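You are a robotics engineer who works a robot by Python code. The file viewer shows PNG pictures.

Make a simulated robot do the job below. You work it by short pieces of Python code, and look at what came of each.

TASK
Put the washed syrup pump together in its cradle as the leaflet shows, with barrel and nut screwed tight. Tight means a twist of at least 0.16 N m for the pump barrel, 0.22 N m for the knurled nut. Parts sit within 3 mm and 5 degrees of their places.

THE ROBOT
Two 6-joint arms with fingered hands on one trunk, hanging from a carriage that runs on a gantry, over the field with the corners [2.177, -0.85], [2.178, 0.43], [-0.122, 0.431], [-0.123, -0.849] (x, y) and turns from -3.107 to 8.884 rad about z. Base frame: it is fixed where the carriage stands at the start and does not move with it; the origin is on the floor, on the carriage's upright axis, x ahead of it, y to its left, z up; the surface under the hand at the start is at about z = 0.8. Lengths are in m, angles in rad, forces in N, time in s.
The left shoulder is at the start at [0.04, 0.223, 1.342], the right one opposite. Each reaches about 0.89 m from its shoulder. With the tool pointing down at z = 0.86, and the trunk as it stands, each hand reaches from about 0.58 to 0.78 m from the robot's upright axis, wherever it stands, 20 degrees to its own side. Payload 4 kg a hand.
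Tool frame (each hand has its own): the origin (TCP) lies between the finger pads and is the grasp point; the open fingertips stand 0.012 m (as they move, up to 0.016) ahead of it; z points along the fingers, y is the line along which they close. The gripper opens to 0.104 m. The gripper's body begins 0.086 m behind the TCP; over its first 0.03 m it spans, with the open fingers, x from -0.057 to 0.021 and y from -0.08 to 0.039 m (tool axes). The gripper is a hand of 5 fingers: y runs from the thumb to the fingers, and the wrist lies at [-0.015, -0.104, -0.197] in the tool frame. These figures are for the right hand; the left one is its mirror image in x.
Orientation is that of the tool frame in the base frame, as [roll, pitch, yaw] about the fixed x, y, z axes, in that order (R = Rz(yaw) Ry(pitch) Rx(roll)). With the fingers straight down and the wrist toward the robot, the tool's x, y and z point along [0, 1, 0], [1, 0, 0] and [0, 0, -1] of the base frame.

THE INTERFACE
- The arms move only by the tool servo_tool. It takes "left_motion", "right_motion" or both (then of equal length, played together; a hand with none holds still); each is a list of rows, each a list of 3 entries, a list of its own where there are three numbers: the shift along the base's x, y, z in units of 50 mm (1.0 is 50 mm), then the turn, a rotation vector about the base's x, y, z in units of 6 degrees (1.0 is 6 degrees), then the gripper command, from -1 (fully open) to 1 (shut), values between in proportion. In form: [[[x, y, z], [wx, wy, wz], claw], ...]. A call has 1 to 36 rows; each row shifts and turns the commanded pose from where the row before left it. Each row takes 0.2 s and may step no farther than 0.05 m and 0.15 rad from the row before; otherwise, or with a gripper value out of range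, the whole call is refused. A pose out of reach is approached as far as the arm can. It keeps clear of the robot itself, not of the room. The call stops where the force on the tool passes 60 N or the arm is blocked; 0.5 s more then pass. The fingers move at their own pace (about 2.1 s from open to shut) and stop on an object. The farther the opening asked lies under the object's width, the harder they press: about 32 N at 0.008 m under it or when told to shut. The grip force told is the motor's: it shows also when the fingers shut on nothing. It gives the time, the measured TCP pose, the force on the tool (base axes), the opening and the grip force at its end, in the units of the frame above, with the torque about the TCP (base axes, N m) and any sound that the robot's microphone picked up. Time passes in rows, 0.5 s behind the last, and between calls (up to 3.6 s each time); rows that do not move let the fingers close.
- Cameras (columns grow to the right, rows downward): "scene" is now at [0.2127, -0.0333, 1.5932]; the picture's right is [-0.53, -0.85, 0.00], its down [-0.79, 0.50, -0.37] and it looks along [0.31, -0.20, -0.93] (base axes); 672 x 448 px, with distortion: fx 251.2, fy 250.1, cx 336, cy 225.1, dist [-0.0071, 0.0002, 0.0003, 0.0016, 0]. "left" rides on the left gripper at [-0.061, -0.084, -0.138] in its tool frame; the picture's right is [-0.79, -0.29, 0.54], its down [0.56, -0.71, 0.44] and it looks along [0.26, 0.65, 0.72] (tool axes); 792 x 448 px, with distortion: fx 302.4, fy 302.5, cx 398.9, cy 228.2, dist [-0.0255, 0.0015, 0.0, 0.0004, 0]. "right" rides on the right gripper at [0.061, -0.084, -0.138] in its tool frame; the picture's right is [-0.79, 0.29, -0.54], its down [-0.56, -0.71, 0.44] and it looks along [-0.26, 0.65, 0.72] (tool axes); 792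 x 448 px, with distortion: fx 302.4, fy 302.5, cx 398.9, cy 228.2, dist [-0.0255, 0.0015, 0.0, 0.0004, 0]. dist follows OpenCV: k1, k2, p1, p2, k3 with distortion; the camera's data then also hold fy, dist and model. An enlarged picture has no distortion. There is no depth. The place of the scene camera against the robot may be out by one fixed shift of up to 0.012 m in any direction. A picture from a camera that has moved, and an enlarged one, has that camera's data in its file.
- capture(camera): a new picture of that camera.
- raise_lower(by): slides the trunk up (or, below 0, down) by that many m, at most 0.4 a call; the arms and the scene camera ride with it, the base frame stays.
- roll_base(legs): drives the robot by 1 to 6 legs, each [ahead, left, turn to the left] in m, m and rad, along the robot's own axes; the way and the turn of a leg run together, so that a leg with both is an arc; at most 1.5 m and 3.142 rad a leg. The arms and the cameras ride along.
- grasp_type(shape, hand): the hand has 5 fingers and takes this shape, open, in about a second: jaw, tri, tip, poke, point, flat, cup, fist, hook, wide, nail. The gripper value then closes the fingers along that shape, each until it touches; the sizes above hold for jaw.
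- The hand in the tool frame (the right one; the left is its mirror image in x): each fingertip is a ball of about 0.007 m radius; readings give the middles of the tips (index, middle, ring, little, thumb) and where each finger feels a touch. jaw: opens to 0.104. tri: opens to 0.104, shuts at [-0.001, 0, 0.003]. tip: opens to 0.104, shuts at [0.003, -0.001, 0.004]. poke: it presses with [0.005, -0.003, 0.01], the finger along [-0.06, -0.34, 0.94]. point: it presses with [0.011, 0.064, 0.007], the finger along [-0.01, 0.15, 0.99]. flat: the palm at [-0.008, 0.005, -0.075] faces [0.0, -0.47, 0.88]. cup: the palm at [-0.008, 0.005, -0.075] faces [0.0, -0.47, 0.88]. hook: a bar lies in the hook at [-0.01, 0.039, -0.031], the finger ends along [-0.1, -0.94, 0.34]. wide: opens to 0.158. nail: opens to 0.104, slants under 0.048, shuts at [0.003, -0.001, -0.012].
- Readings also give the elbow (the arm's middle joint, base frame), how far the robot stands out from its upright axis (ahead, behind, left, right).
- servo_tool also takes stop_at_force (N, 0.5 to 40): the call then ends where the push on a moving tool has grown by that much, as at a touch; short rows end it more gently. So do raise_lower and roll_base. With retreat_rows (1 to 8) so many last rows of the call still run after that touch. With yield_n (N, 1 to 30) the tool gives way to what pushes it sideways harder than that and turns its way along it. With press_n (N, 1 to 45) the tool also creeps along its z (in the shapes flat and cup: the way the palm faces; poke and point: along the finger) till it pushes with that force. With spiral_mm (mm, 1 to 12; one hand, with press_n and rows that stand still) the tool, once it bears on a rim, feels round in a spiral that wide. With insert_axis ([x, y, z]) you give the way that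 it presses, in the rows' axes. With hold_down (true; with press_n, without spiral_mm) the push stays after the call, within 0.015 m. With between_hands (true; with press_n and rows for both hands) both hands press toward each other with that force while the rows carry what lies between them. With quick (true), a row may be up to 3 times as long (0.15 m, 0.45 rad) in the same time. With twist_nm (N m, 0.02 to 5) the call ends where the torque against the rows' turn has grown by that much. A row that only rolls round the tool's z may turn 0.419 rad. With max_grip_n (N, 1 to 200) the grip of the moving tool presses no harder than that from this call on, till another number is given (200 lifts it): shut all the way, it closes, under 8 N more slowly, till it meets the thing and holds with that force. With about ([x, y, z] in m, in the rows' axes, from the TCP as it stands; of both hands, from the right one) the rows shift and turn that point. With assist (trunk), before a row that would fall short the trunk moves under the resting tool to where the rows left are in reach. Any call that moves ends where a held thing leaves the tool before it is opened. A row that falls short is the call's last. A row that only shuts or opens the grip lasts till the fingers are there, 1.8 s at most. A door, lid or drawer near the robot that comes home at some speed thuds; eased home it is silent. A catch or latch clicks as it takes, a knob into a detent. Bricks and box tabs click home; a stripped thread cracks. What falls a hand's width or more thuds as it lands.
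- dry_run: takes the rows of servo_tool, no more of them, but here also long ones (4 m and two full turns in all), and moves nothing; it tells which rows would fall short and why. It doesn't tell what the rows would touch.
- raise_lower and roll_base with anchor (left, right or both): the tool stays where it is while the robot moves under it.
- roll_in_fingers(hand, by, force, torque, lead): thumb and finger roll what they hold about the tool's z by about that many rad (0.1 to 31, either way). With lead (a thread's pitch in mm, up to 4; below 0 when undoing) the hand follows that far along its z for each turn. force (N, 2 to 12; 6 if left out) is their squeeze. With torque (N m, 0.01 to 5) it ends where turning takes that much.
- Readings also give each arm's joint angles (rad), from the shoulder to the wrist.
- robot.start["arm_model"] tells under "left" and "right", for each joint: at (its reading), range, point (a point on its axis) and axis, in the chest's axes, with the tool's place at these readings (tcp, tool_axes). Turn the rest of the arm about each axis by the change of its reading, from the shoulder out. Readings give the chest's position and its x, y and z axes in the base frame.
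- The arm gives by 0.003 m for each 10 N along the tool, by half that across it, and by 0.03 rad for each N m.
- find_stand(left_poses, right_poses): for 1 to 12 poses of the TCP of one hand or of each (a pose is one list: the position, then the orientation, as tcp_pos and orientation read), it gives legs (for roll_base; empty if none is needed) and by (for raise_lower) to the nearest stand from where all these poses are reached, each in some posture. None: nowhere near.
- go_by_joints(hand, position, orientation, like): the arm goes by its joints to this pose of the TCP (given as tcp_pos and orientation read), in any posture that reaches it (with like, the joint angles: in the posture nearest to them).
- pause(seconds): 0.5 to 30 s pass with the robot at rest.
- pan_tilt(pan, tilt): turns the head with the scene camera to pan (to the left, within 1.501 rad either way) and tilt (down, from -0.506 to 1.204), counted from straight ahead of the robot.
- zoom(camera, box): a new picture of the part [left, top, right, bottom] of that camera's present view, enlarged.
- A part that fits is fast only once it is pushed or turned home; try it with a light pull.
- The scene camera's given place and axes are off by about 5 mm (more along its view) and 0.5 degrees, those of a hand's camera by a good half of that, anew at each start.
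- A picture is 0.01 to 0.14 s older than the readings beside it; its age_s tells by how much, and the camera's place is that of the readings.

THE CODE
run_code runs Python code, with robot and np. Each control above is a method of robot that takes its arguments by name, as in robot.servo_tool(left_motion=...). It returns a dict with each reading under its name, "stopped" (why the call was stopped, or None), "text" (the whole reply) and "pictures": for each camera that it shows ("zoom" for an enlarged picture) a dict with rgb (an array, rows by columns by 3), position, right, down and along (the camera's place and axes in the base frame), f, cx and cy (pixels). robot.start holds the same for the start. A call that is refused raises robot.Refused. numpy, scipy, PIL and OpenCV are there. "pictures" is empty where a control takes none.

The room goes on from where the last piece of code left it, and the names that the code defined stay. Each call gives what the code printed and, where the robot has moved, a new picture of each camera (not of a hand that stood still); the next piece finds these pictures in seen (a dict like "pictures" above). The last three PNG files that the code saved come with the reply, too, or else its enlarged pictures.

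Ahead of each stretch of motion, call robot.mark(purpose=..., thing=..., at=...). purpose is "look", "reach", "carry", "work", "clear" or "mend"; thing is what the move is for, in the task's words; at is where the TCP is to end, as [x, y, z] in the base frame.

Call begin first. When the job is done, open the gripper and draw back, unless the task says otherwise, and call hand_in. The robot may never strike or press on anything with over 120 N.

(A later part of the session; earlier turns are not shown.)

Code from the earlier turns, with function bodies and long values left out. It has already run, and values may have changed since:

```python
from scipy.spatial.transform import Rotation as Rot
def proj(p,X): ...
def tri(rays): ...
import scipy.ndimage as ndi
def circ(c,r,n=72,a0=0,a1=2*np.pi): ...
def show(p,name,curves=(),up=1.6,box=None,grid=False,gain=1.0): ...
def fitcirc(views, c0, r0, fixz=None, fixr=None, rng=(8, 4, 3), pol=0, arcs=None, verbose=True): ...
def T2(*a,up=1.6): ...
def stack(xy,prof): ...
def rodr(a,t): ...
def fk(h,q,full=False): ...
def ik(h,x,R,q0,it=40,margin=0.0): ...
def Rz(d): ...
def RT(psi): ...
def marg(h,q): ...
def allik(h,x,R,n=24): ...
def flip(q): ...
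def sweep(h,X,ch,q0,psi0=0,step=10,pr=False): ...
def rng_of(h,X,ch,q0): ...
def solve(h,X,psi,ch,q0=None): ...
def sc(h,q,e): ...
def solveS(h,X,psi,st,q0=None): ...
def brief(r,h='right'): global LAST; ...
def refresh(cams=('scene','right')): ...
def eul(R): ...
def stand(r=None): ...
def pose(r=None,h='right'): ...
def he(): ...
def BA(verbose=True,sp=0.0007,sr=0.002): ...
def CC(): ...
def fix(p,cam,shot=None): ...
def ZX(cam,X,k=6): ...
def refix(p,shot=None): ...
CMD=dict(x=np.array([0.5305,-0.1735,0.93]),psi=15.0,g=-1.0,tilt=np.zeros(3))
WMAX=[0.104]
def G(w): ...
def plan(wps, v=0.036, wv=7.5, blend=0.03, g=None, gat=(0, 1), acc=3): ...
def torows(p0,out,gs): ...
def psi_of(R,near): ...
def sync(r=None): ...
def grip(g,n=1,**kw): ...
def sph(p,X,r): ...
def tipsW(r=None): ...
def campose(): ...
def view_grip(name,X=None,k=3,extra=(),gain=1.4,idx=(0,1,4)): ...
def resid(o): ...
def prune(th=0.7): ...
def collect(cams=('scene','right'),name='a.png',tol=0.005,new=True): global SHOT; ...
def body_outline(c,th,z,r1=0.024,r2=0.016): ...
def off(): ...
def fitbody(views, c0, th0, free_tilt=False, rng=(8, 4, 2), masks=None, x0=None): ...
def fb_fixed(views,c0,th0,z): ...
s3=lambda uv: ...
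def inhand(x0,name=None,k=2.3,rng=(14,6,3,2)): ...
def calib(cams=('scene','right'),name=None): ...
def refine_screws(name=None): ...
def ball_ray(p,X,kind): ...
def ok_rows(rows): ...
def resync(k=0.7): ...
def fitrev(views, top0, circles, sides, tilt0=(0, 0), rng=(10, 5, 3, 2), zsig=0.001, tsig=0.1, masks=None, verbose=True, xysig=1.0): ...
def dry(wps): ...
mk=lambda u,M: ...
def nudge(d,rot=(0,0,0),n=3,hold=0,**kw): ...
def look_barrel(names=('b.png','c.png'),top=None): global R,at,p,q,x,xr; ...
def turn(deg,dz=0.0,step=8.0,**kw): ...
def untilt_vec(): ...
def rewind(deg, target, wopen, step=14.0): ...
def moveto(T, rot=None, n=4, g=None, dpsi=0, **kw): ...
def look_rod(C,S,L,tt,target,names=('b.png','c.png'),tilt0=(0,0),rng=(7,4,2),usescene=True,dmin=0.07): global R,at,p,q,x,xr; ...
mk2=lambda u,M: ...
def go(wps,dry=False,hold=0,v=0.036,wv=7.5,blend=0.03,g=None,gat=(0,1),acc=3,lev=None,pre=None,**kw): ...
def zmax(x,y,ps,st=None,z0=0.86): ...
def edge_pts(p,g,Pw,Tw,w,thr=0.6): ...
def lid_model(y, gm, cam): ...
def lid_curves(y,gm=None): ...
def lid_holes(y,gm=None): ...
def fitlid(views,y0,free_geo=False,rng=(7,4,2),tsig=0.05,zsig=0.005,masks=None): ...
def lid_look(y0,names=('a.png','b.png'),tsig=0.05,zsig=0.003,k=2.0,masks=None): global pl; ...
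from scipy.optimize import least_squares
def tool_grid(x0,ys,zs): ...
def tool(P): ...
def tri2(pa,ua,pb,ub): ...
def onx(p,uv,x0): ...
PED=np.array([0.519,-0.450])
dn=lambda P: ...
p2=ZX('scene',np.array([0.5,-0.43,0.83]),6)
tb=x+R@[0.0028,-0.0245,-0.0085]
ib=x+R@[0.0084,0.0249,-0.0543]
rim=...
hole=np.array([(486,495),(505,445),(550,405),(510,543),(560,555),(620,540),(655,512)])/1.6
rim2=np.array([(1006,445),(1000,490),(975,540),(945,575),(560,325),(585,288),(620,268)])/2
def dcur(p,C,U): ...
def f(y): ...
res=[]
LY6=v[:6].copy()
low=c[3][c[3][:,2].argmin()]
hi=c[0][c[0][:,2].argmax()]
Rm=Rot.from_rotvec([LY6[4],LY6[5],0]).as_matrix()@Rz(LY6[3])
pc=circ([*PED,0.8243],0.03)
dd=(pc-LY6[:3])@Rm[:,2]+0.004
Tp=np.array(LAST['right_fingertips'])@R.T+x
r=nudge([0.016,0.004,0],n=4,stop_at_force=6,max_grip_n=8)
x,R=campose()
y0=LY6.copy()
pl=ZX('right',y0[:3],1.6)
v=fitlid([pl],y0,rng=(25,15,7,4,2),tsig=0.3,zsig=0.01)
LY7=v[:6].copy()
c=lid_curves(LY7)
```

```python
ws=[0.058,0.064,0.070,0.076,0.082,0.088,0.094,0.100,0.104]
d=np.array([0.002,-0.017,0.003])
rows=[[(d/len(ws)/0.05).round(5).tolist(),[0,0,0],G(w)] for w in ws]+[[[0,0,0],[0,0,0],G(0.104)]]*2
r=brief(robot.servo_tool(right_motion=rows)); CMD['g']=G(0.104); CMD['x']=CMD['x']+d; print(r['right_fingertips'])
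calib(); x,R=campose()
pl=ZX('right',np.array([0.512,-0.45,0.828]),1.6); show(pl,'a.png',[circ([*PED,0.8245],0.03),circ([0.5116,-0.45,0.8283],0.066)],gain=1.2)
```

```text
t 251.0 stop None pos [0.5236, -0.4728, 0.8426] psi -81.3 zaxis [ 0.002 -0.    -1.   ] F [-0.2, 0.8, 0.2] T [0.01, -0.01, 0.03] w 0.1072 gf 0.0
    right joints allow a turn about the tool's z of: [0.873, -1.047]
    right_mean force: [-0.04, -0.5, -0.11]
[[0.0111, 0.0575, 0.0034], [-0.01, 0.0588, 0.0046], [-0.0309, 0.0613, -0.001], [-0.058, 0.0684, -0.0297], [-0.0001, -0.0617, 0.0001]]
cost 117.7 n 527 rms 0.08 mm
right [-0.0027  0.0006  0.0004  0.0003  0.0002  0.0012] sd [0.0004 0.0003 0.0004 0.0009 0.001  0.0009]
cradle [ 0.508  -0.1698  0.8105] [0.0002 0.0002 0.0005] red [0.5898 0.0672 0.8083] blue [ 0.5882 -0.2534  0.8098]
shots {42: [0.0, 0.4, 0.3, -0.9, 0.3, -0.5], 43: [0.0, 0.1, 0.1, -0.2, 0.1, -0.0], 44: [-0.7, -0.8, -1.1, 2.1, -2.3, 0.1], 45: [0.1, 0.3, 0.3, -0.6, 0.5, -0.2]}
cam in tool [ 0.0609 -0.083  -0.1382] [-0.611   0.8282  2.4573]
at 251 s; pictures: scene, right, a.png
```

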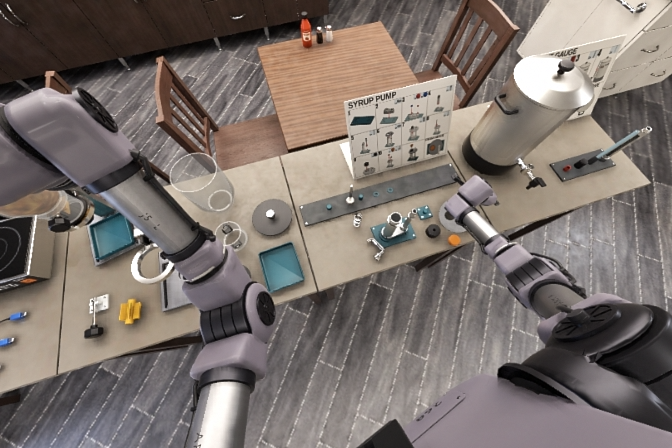

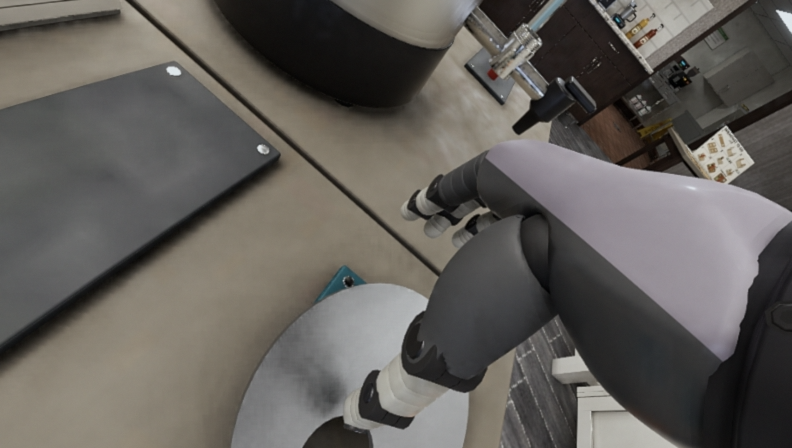

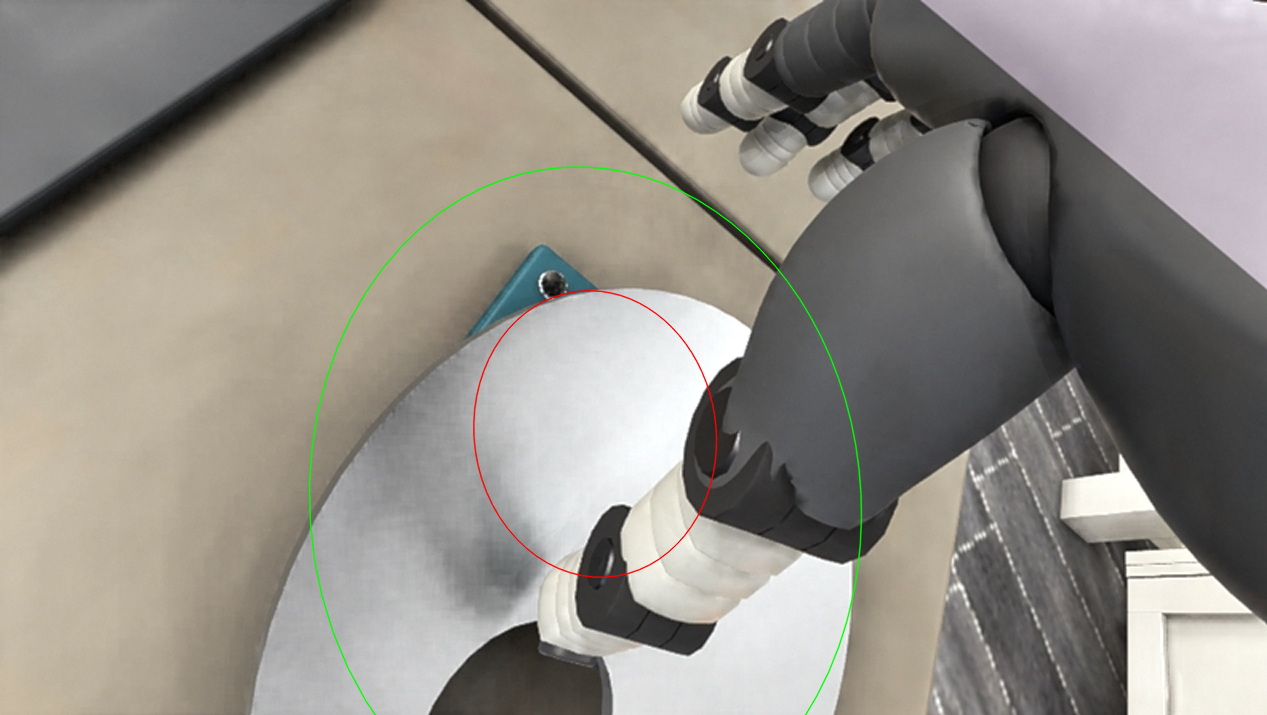

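```python
p2=ZX('scene',np.array([0.49,-0.40,0.82]),6)
show(p2,'b.png',[circ([*PED,0.8245],0.03)],up=2)
rim=np.array([(253,700),(275,600),(330,490),(400,400),(470,340),(560,297),(640,289),(700,303),(745,327),(853,600),(847,680)])/1.6
hole=np.array([(430,712),(470,655),(530,622),(608,665),(612,705)])/1.6
def f(y):
    c=lid_curves(y); return np.concatenate([dcur(pl,c[0],rim),dcur(pl,c[1],hole)])
res=[]
for tx in(-10,-25):
    for ty in(-20,0):
        s=least_squares(f,[0.495,-0.415,0.826,-100,np.radians(tx),np.radians(ty)],x_scale=[1e-3]*3+[1,0.02,0.02],loss='soft_l1'); res.append((s.cost,s.x))
res.sort(key=lambda t:t[0]); print([(round(c,1),y.round(3)) for c,y in res[:3]])
v=fitlid([pl,p2],res[0][1],rng=(8,4,3,2),tsig=0.2,zsig=0.01); LY8=v[:6].copy()
c=lid_curves(LY8); print('low',c[3][c[3][:,2].argmin()],'high',c[0][c[0][:,2].argmax()],lid_holes(LY8))
show(pl,'a.png',c,gain=1.1); show(p2,'b.png',c[:3]+[circ([*PED,0.8245],0.03)],up=2)
```

```text
[(np.float64(2.8), array([   0.495,   -0.42 ,    0.825, -108.191,   -0.198,   -0.185])), (np.float64(2.8), array([   0.495,   -0.42 ,    0.825, -108.191,   -0.198,   -0.185])), (np.float64(2.8), array([   0.495,   -0.42 ,    0.825, -107.736,   -0.203,   -0.183]))]
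lid [ 0.4946 -0.4199  0.8246] yaw -108.07 tilt [-13.22 -12.36] geo [0.066 0.019 0.009 0.026 0.034 0.004] med 0.36 197
low [ 0.4507 -0.3767  0.8003] high [ 0.5371 -0.4659  0.8451] (array([ 0.5039, -0.3965,  0.8169]), array([ 0.4843, -0.4525,  0.8259]))
at 251 s; pictures: a.png, b.png
```

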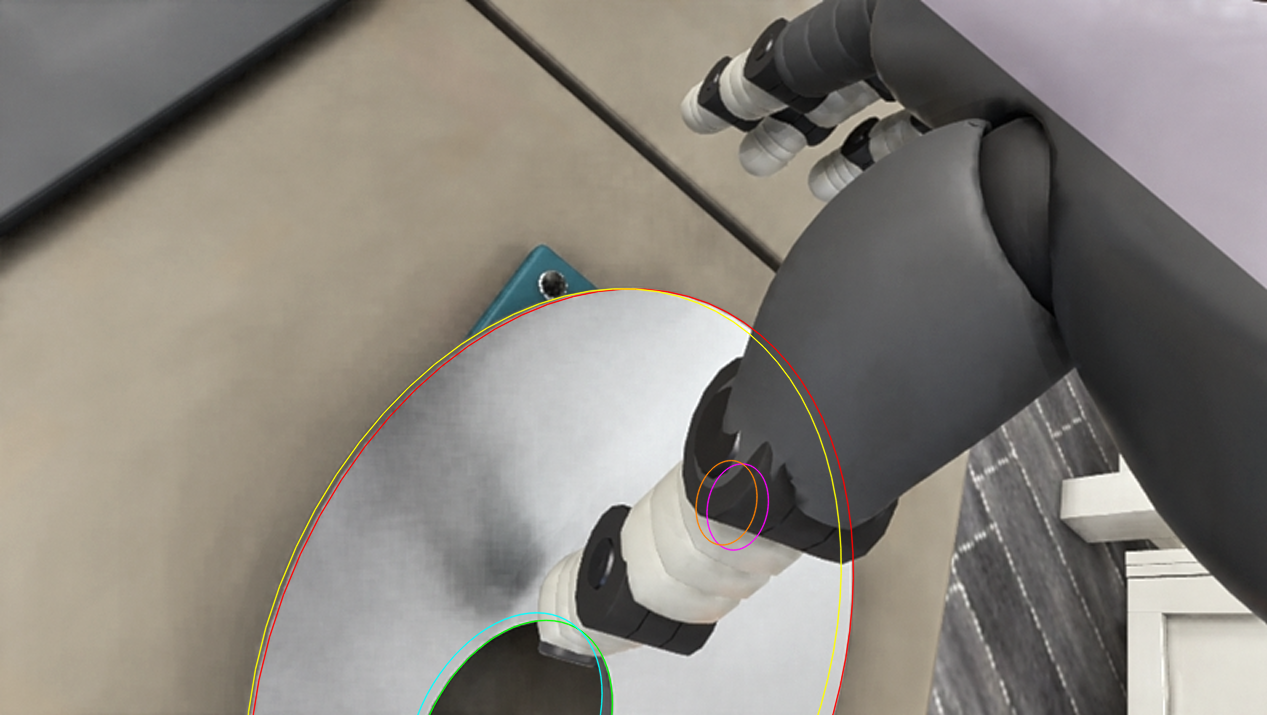

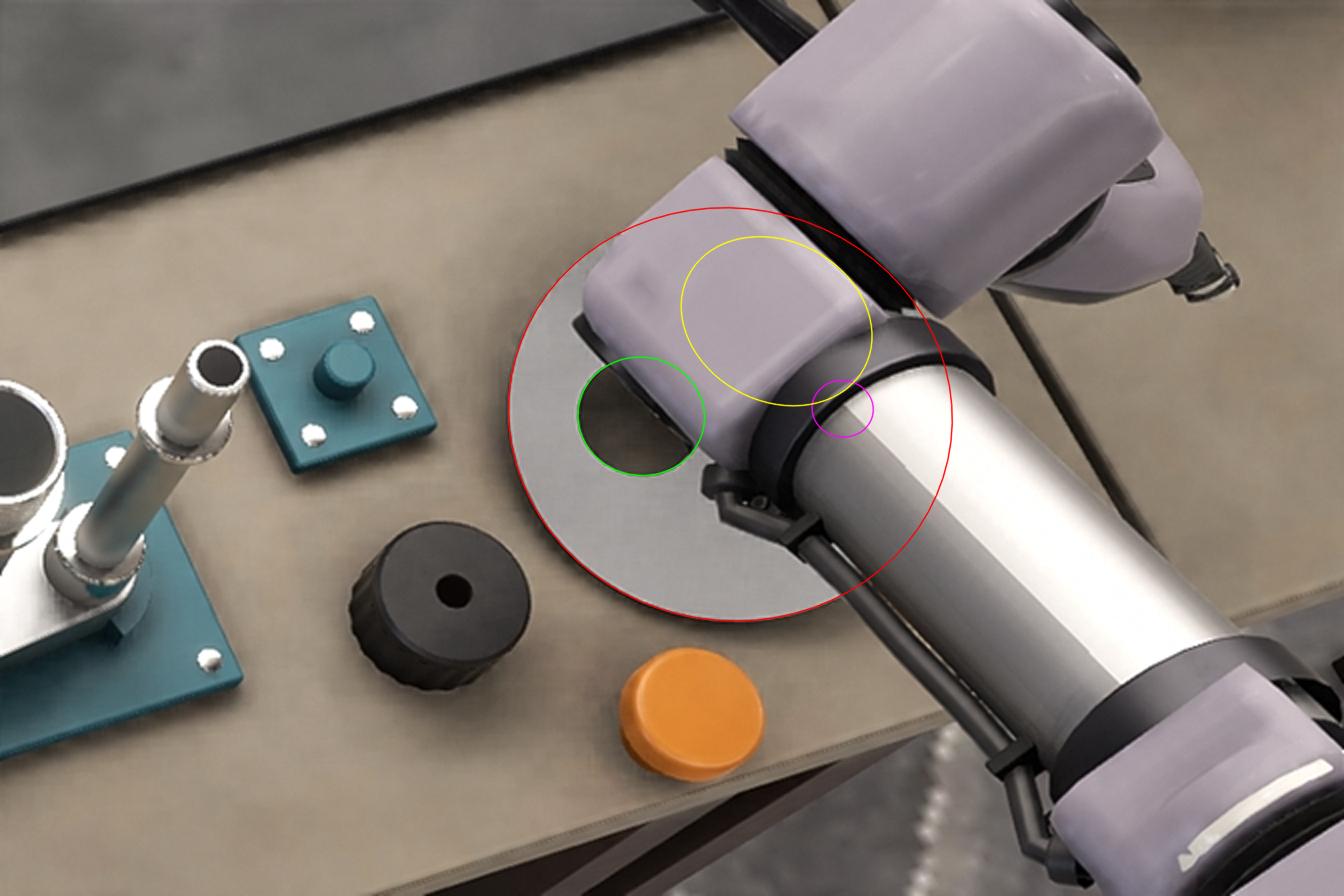

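```python
def here():
    x,R=campose(); x2,R2=pose(); return x,Rot.from_matrix([R,R2]).mean().as_matrix()
def plan6(wps,start,v=0.036,wv=7.5,blend=0.03,acc=3):
    x0,R0_=start; k=v/np.radians(wv)
    Q=[np.array([*x0,0,0,0.])]+[np.array([*p,*(k*Rot.from_matrix(Rw@R0_.T).as_rotvec())]) for p,Rw in wps]
    nrm=lambda d:np.maximum(np.linalg.norm(d[...,:3],axis=-1),np.linalg.norm(d[...,3:],axis=-1))
    pts=[Q[0]]
    for i in range(1,len(Q)-1):
        a,b=Q[i-1]-Q[i],Q[i+1]-Q[i]; bl=blend[i-1] if np.ndim(blend) else blend
        la=min(bl,nrm(a)*(0.5 if i>1 else 0.9)); lb=min(bl,nrm(b)*(0.5 if i<len(Q)-2 else 0.9))
        A=Q[i]+a/nrm(a)*la; B=Q[i]+b/nrm(b)*lb
        for t in np.linspace(0,1,12): pts.append((1-t)**2*A+2*t*(1-t)*Q[i]+t*t*B)
    pts.append(Q[-1]); pts=np.array(pts); s=np.concatenate([[0],np.cumsum(nrm(np.diff(pts,axis=0))+1e-12)]); L=s[-1]; n=1
    while True:
        kk=np.arange(n); sp=np.minimum(1,np.minimum((kk+1)/(acc+0.5),(n-kk)/(acc+1.0)))
        if sp.sum()*v>=L: break
        n+=1
    si=np.cumsum(sp)/sp.sum()*L; out=np.stack([np.interp(si,s,pts[:,j]) for j in range(6)],1)
    return [(o[:3],Rot.from_rotvec(o[3:]/k).as_matrix()@R0_) for o in out],si/L
def fly(wps,dry=False,hold=0,v=0.036,wv=7.5,blend=0.03,g=None,gat=0,acc=3,pre=None,start=None,**kw):
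    start=start or here(); P,fr=plan6(wps,start,v,wv,blend,acc); rows=[]; px,pR=start; g0=CMD['g'] if pre is None else pre
    if pre is not None: rows.append([[0,0,0],[0,0,0],float(pre)])
    for (x_,R_),f_ in zip(P,fr):
        rows.append([((x_-px)/0.05).round(5).tolist(),(np.degrees(Rot.from_matrix(R_@pR.T).as_rotvec())/6).round(5).tolist(),float(g if(g is not None and f_>=gat) else g0)]); px,pR=x_,R_
    rows+=[[[0,0,0],[0,0,0],rows[-1][2]]]*hold
    ok,t=ok_rows(rows)
    if dry: print(len(rows),'rows',t); return ok
    assert ok,t
    assert len(rows)<=36,len(rows)
    r=brief(robot.servo_tool(right_motion=rows,**kw)); CMD['g']=rows[-1][2]; CMD['psi']+=sum(r_[1][2] for r_ in rows)*6*0.9; sync(r); return r
def dry6(wps,start=None):
    px,pR=start or here(); rows=[]
    for x_,R_ in wps:
        rows.append([((np.array(x_)-px)/0.05).round(5).tolist(),(np.degrees(Rot.from_matrix(R_@pR.T).as_rotvec())/6).round(5).tolist(),CMD['g']]); px,pR=np.array(x_),R_
    return ok_rows(rows)
def lidR(y): return Rot.from_rotvec([y[4],y[5],0]).as_matrix()@Rz(y[3])
def lid_grip(y,up=0.0):
    # tool y along big->small, z against the lid's normal; tips' middles (tool z 0.0035) in the lid's mid-plane
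    Rm=lidR(y); Rt=np.stack([np.cross(Rm[:,0],-Rm[:,2]),Rm[:,0],-Rm[:,2]],1)
    return y[:3]+Rm@[0.0295,0,-0.002+up]-Rt@[-0.001,0,0.0035],Rt
Tg,Rg=lid_grip(LY8); Th,_=lid_grip(LY8,0.045); print(Tg,Th,Rg.round(3),np.linalg.det(Rg))
print(dry6([(Th,Rg),(Tg,Rg),(Tg+[0,0,0.03],Rg),(np.array([0.495,-0.41,0.94]),RT(-100)),(np.array([0.503,-0.34,0.99]),RT(-92)),(np.array([0.5078,-0.199,0.99]),RT(-91.5)),(np.array([0.5078,-0.199,0.965]),RT(-91.5))]))
def solve6(X,Rw,q,st=None):
    st=st or stand(); H=Rz(st[3]).T; return ik('right',H@(np.array(X)-np.array(st[:3])),H@Rw,q,60)
q=np.array(LAST['right_joint angles'])
for X,Rw in[(Th,Rg),(Tg,Rg),([0.495,-0.41,0.94],RT(-100)),([0.503,-0.34,0.99],RT(-92)),([0.505,-0.27,0.99],RT(-92)),([0.5078,-0.199,0.99],RT(-91.5))]:
    q,e=solve6(X,Rw,q); print(q.round(2),round(e,4))
```

```text
[ 0.4855 -0.4473  0.8307] [ 0.476  -0.4371  0.8735] [[ 0.921 -0.327  0.212]
 [-0.279 -0.933 -0.227]
 [ 0.272  0.15  -0.951]] 1.0
(True, 'every row is in reach')
[-0.21  0.51  0.    1.35 -0.28 -1.43  2.36] 0.0
[-0.1   0.46  0.    1.1  -0.35 -1.27  2.38] 0.0001
[-0.18  0.69  0.    1.6   0.11 -1.71  2.03] 0.0001
[-0.15  0.6   0.    1.83 -0.02 -1.89  1.89] 0.0
[-0.05  0.34  0.    1.83 -0.3  -1.96  1.76] 0.0
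[ 0.04  0.1   0.    1.79 -0.56 -1.96  1.66] 0.0
at 251 s; pictures: scene
```

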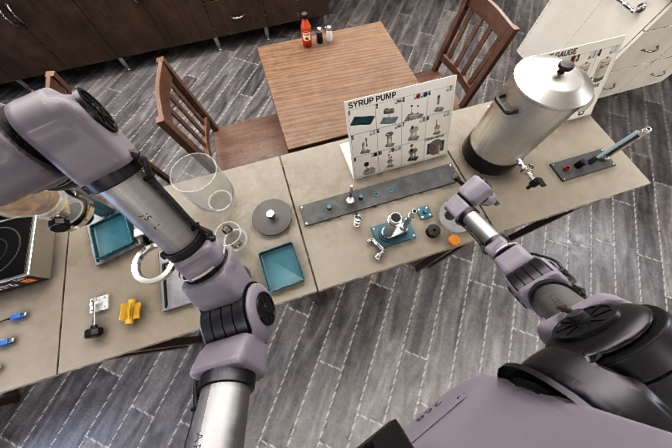

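```python
x,R=here()
robot.mark(purpose="mend",thing="lid",at=[float(t) for t in Tg])
r=fly([(x+[-0.004,0.004,0.035],R),(Th,Rg)],blend=0.02)
r=brief(robot.grasp_type(shape='tri',hand='right')); WMAX[0]=0.104; CMD['g']=-1.0; print(r['right_fingertips'])
calib(); x,R=campose()
pl=ZX('right',LY8[:3],1.7); p2=ZX('scene',LY8[:3],6)
v=fitlid([pl,p2],LY8,rng=(8,4,3,2),tsig=0.1,zsig=0.005); LY9=v[:6].copy(); v=fitlid([pl],LY9,rng=(4,3,2),tsig=0.1,zsig=0.005)
c=lid_curves(LY9); print('low',c[3][c[3][:,2].argmin()])
show(pl,'a.png',c,gain=1.1); show(p2,'b.png',c[:3],up=2)
```

```text
t 253.1 stop None pos [0.4757, -0.4373, 0.8743] psi -109.6 zaxis [ 0.209 -0.227 -0.951] F [-0.2, 0.7, -0.6] T [-0.03, 0.02, -0.01] w 0.098 gf 0.0
    right joints allow a turn about the tool's z of: [0.873, -1.745]
t 254.3 stop None pos [0.476, -0.4374, 0.8741] psi -109.4 zaxis [ 0.207 -0.227 -0.952] F [0.4, 0.4, -0.3] T [-0.03, -0.01, -0.01] w 0.098 gf 0.0
[[0.0111, 0.0575, 0.0034], [-0.01, 0.0588, 0.0046], [-0.0262, -0.0073, -0.053], [-0.0421, -0.0105, -0.0573], [0.001, -0.0594, 0.0009]]
cost 119.3 n 537 rms 0.08 mm
right [-0.0028  0.0006  0.0005  0.0003  0.0001  0.0012] sd [0.0004 0.0003 0.0004 0.0009 0.001  0.0009]
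cradle [ 0.508  -0.1697  0.8105] [0.0002 0.0002 0.0005] red [0.5898 0.0672 0.8083] blue [ 0.5882 -0.2533  0.8097]
shots {43: [0.0, 0.1, 0.1, -0.2, 0.1, -0.1], 44: [-0.8, -0.7, -1.1, 2.0, -2.3, 0.1], 45: [0.1, 0.3, 0.3, -0.7, 0.5, -0.3], 46: [0.1, -0.5, 0.0, 0.8, 0.1, 1.0]}
cam in tool [ 0.0606 -0.0835 -0.1369] [-0.6111  0.8248  2.4594]
lid [ 0.4945 -0.4192  0.825 ] yaw -107.92 tilt [-12.38 -11.8 ] geo [0.066 0.019 0.009 0.026 0.034 0.004] med 0.32 253
lid [ 0.4946 -0.4192  0.825 ] yaw -107.92 tilt [-12.41 -11.85] geo [0.066 0.019 0.009 0.026 0.034 0.004] med 0.27 178
low [ 0.4503 -0.3759  0.8017]
at 267 s; pictures: scene, right, a.png, b.png
```

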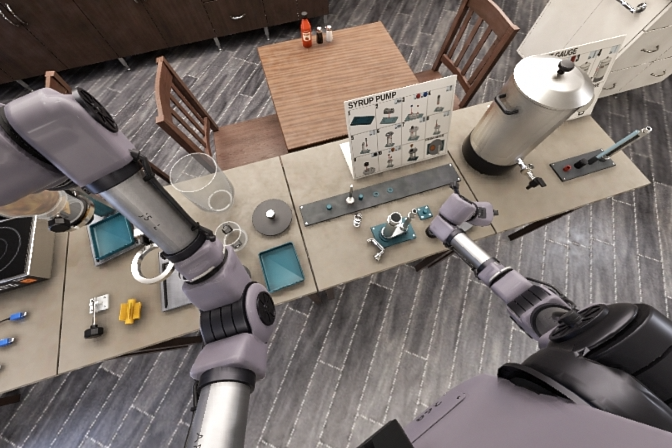

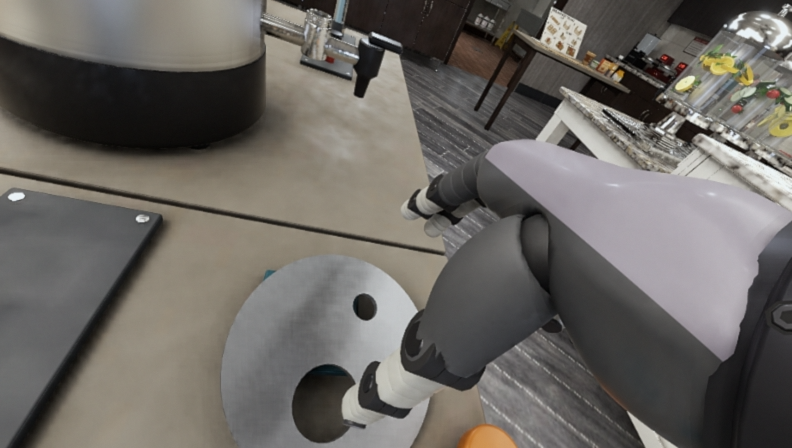

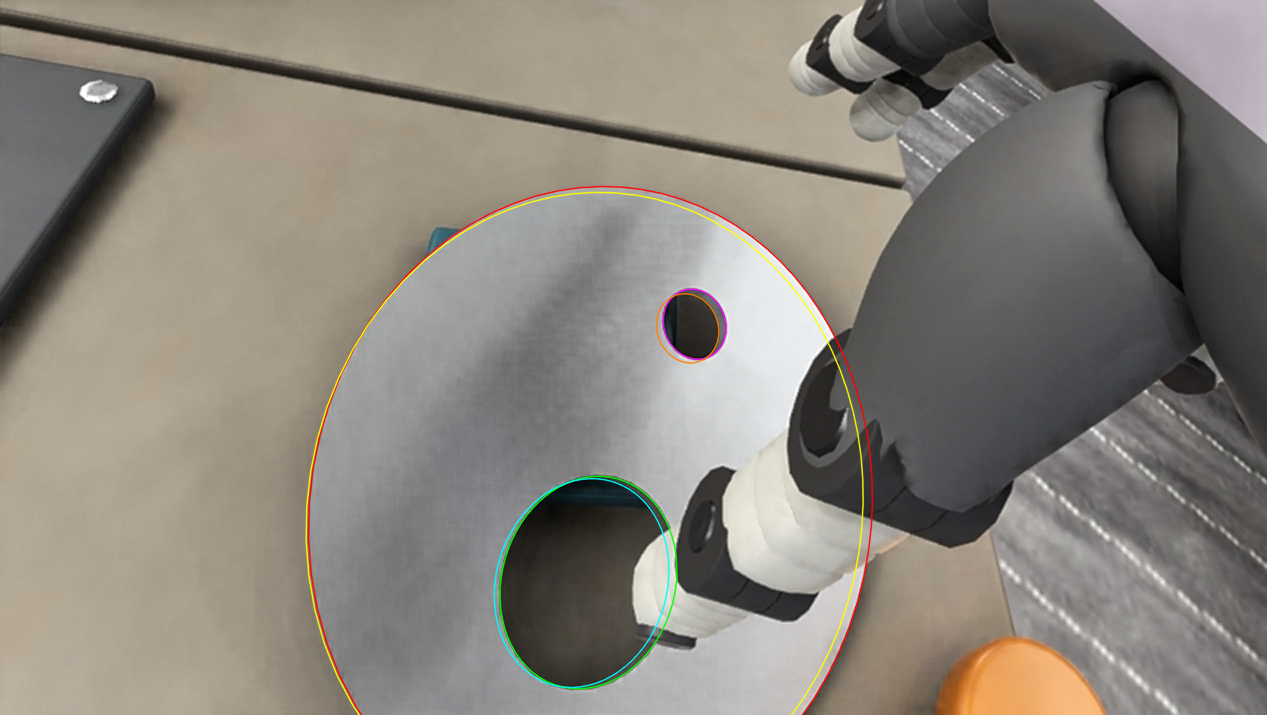

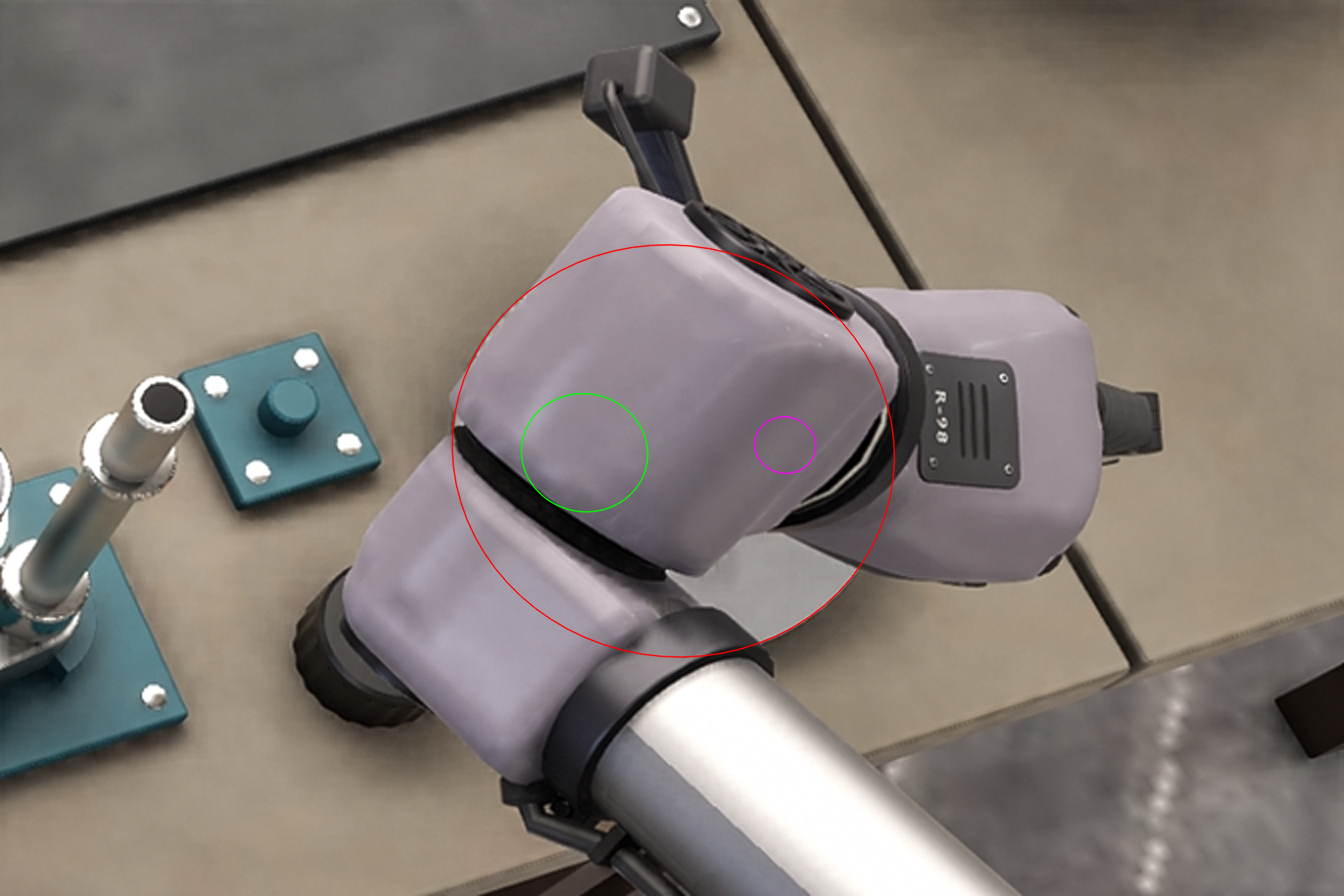

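```python
Tg,Rg=lid_grip(LY9,0.0003); n_=lidR(LY9)[:,2]
r=fly([(Tg+0.02*n_,Rg),(Tg,Rg)],v=0.012,blend=0.01,g=G(0.088),acc=2)
print(r['right_fingertips'])
def lid_in_tool(y0,k=1.7,rng=(8,4,3,2),name='a.png'):
    global pl,x,R
    calib(); x,R=campose(); pl=ZX('right',y0[:3]+lidR(y0)@[0.005,0,0],k); v=fitlid([pl],y0,rng=rng,tsig=0.1,zsig=0.005); y=v[:6].copy(); Rm=lidR(y)
    for nm,P in(('hole wall mid',[0.0-0.007,0,-0.002]),('rim mid',[0.066,0,-0.002])): print(nm,(R.T@(y[:3]+Rm@P-x)).round(4))
    print('lid normal in tool',(R.T@Rm[:,2]).round(3),'axis',(R.T@Rm[:,0]).round(3))
    show(pl,name,lid_curves(y),gain=1.15); return y
LY10=lid_in_tool(LY9)
```

```text
t 270.9 stop None pos [0.4851, -0.4458, 0.8322] psi -108.8 zaxis [ 0.205 -0.211 -0.956] F [0.1, 0.3, 0.0] T [0.0, -0.01, -0.06] w 0.0872 gf 0.0
    right joints allow a turn about the tool's z of: [1.047, -1.571]
[[0.0096, 0.051, 0.0047], [-0.0096, 0.0504, 0.0034], [-0.0264, -0.0067, -0.0545], [-0.0421, -0.0102, -0.0625], [0.0006, -0.051, 0.0028]]
cost 120.1 n 546 rms 0.08 mm
right [-0.0028  0.0006  0.0005  0.0003  0.0001  0.0012] sd [0.0004 0.0003 0.0004 0.0009 0.001  0.0009]
cradle [ 0.508  -0.1697  0.8105] [0.0002 0.0002 0.0005] red [0.5898 0.0672 0.8083] blue [ 0.5882 -0.2533  0.8097]
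shots {44: [-0.8, -0.7, -1.1, 2.0, -2.3, 0.1], 45: [0.1, 0.3, 0.3, -0.7, 0.5, -0.3], 46: [0.1, -0.5, 0.0, 0.8, 0.1, 1.0]}
cam in tool [ 0.06   -0.0838 -0.1376] [-0.6133  0.8293  2.4582]
lid [ 0.4937 -0.4179  0.8255] yaw -107.86 tilt [-12.36 -11.98] geo [0.066 0.019 0.009 0.026 0.034 0.004] med 0.29 163
hole wall mid [-0.0003 -0.0367  0.0039]
rim mid [-0.0004  0.0363  0.0039]
lid normal in tool [-0.002 -0.    -1.   ] axis [-0.001  1.    -0.   ]
at 271 s; pictures: scene, right, a.png
```

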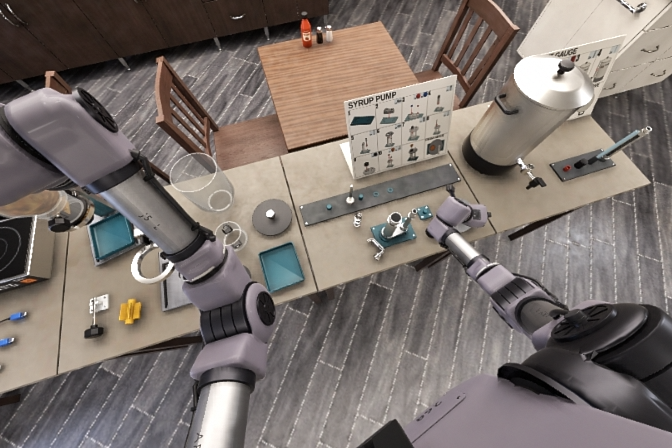

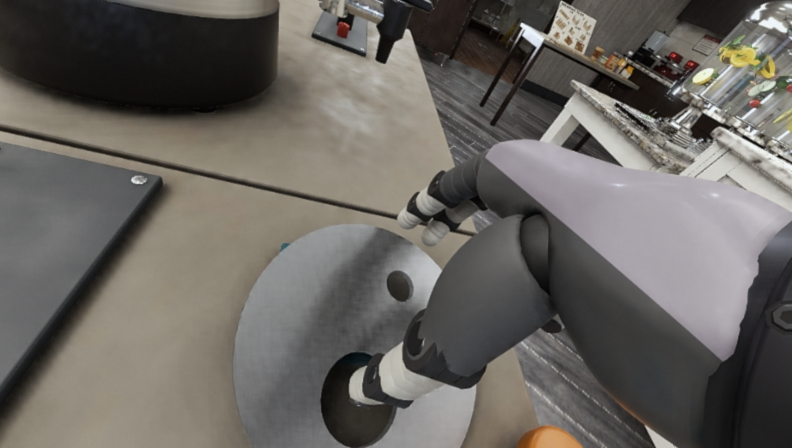

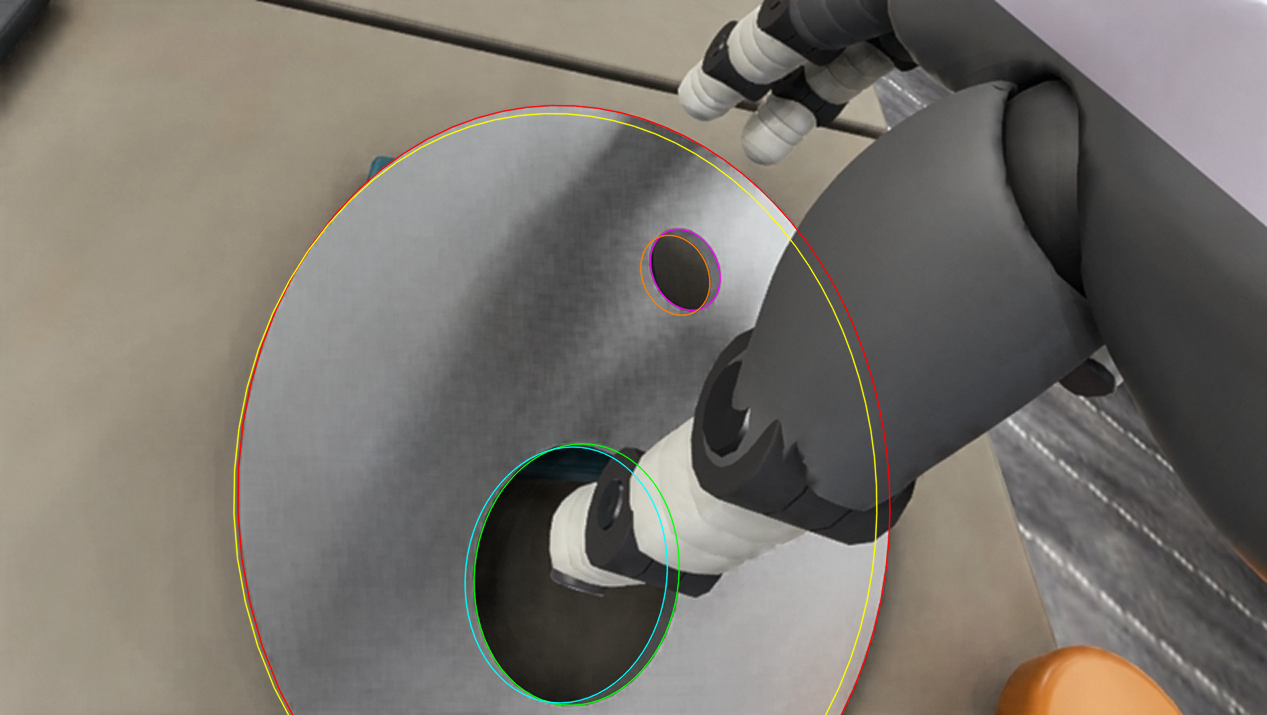

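```python
r=grip(G(0.062),n=2,max_grip_n=7)
LY11=lid_in_tool(LY10)
```

```text
t 272.2 stop None pos [0.485, -0.4454, 0.8325] psi -108.8 zaxis [ 0.206 -0.211 -0.955] F [-0.7, 0.4, 1.0] T [0.03, 0.02, 0.03] w 0.067 gf 6.8
    right joints allow a turn about the tool's z of: [1.047, -1.571]
    right_mean force: [0.07, 0.27, 0.09]
    right_touch: [[0.0087, 0.0349, 0.0042], [-0.0092, 0.0349, 0.0045], -, -, [0.0001, -0.0353, 0.0041]]
    tips [[0.0077, 0.0414, 0.0041], [-0.01, 0.0399, 0.0038], [-0.0254, -0.0069, -0.059], [-0.0425, -0.0101, -0.0644], [-0.0007, -0.0412, 0.0029]]
cost 121.8 n 554 rms 0.08 mm
right [-0.0028  0.0006  0.0005  0.0003  0.0001  0.0012] sd [0.0004 0.0003 0.0004 0.0009 0.001  0.0009]
cradle [ 0.508  -0.1697  0.8105] [0.0002 0.0002 0.0005] red [0.5898 0.0672 0.8083] blue [ 0.5882 -0.2533  0.8097]
shots {45: [0.1, 0.3, 0.3, -0.7, 0.5, -0.3], 46: [0.1, -0.5, 0.0, 0.8, 0.1, 1.0]}
cam in tool [ 0.0602 -0.0836 -0.1376] [-0.615   0.8278  2.4571]
lid [ 0.4934 -0.4181  0.8253] yaw -108.00 tilt [-12.57 -11.56] geo [0.066 0.019 0.009 0.026 0.034 0.004] med 0.26 168
hole wall mid [-0.0004 -0.0362  0.0046]
rim mid [-0.0006  0.0368  0.0041]
lid normal in tool [ 0.004 -0.007 -1.   ] axis [-0.002  1.    -0.007]
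at 272 s; pictures: scene, right, a.png
```

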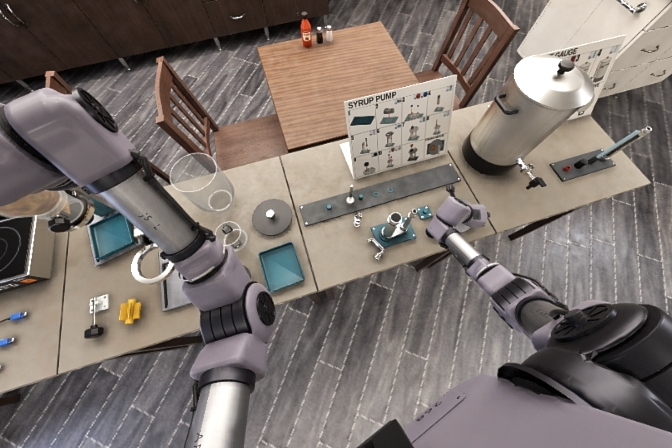

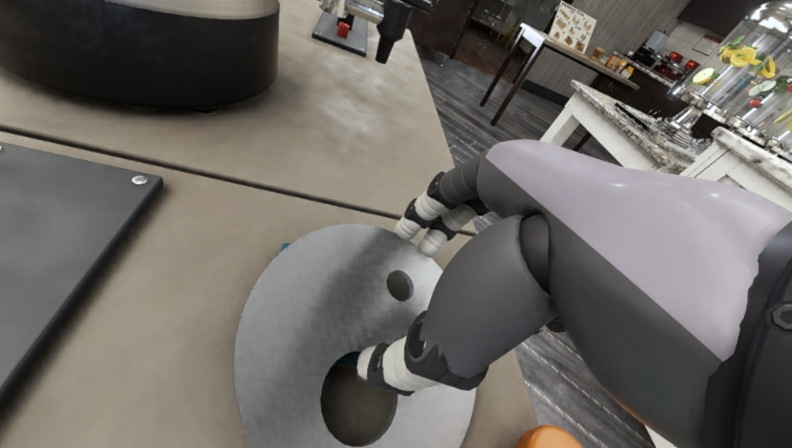

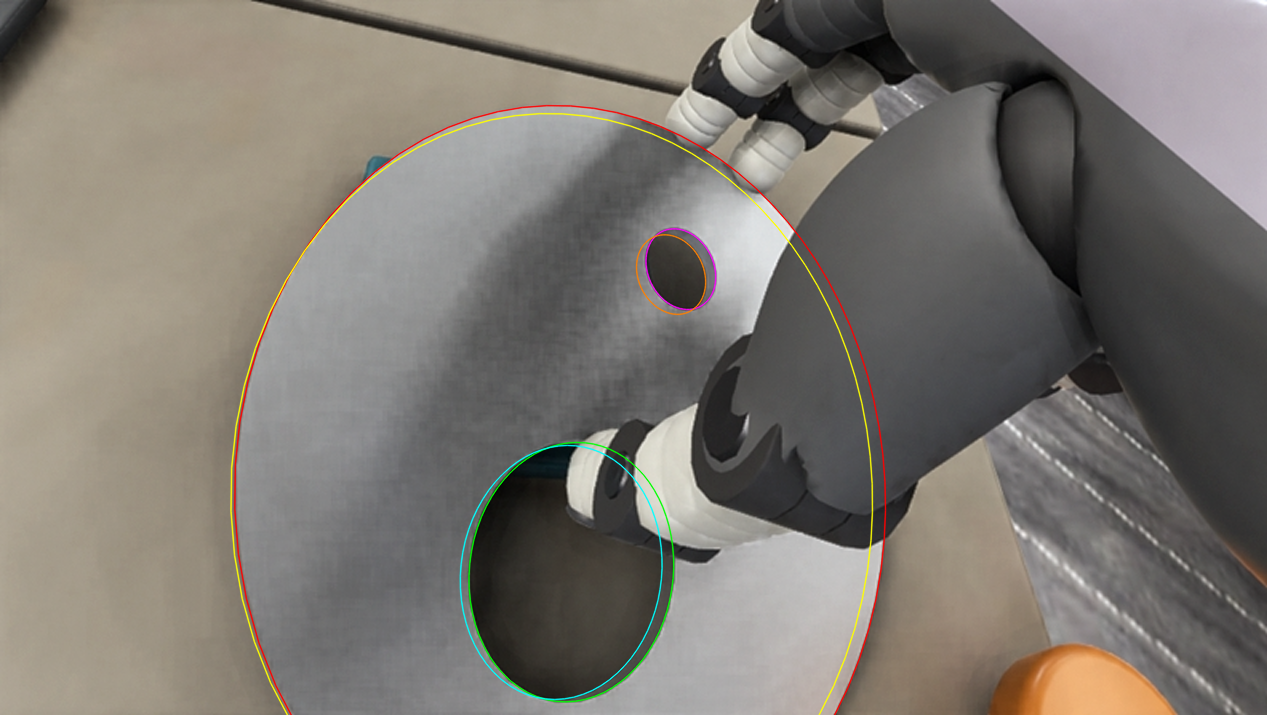

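```python
g=G(0.056); CMD['g']=g
r=nudge([0,0,0.007],n=3,hold=4,max_grip_n=9); print(r['right_fingertips'])
y0=LY11.copy(); y0[2]+=0.007
LY12=lid_in_tool(y0,rng=(14,8,4,2))
```

```text
t 273.7 stop None pos [0.484, -0.4457, 0.8378] psi -108.8 zaxis [ 0.206 -0.211 -0.955] F [0.8, -0.3, -0.1] T [-0.01, 0.0, -0.05] w 0.0591 gf 9.1
    right joints allow a turn about the tool's z of: [1.047, -1.571]
    right_mean force: [-0.1, -0.01, -0.29]
    right_touch: [[0.0079, 0.0321, 0.0047], [-0.0095, 0.0319, 0.0037], -, -, [-0.0052, -0.0395, 0.0107]]
[[0.0086, 0.0368, 0.0045], [-0.0094, 0.037, 0.0039], [-0.0279, -0.0059, -0.0659], [-0.0428, -0.0068, -0.0707], [-0.0003, -0.0373, 0.0035]]
cost 123.4 n 563 rms 0.08 mm
right [-0.0028  0.0006  0.0005  0.0003  0.0001  0.0012] sd [0.0004 0.0003 0.0004 0.0009 0.001  0.0009]
cradle [ 0.508  -0.1697  0.8105] [0.0002 0.0002 0.0005] red [0.5898 0.0672 0.8083] blue [ 0.5882 -0.2533  0.8097]
shots {46: [0.1, -0.5, 0.0, 0.8, 0.1, 1.0]}
cam in tool [ 0.0627 -0.0847 -0.1379] [-0.6143  0.8307  2.4567]
lid [ 0.4937 -0.4165  0.8297] yaw -108.21 tilt [-14.07 -12.48] geo [0.066 0.019 0.009 0.026 0.034 0.004] med 0.43 96
hole wall mid [-0.0026 -0.0377  0.0058]
rim mid [-0.003   0.0353  0.004 ]
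lid normal in tool [-0.019 -0.025 -1.   ] axis [-0.005  1.    -0.025]
at 274 s; pictures: scene, right, a.png
```

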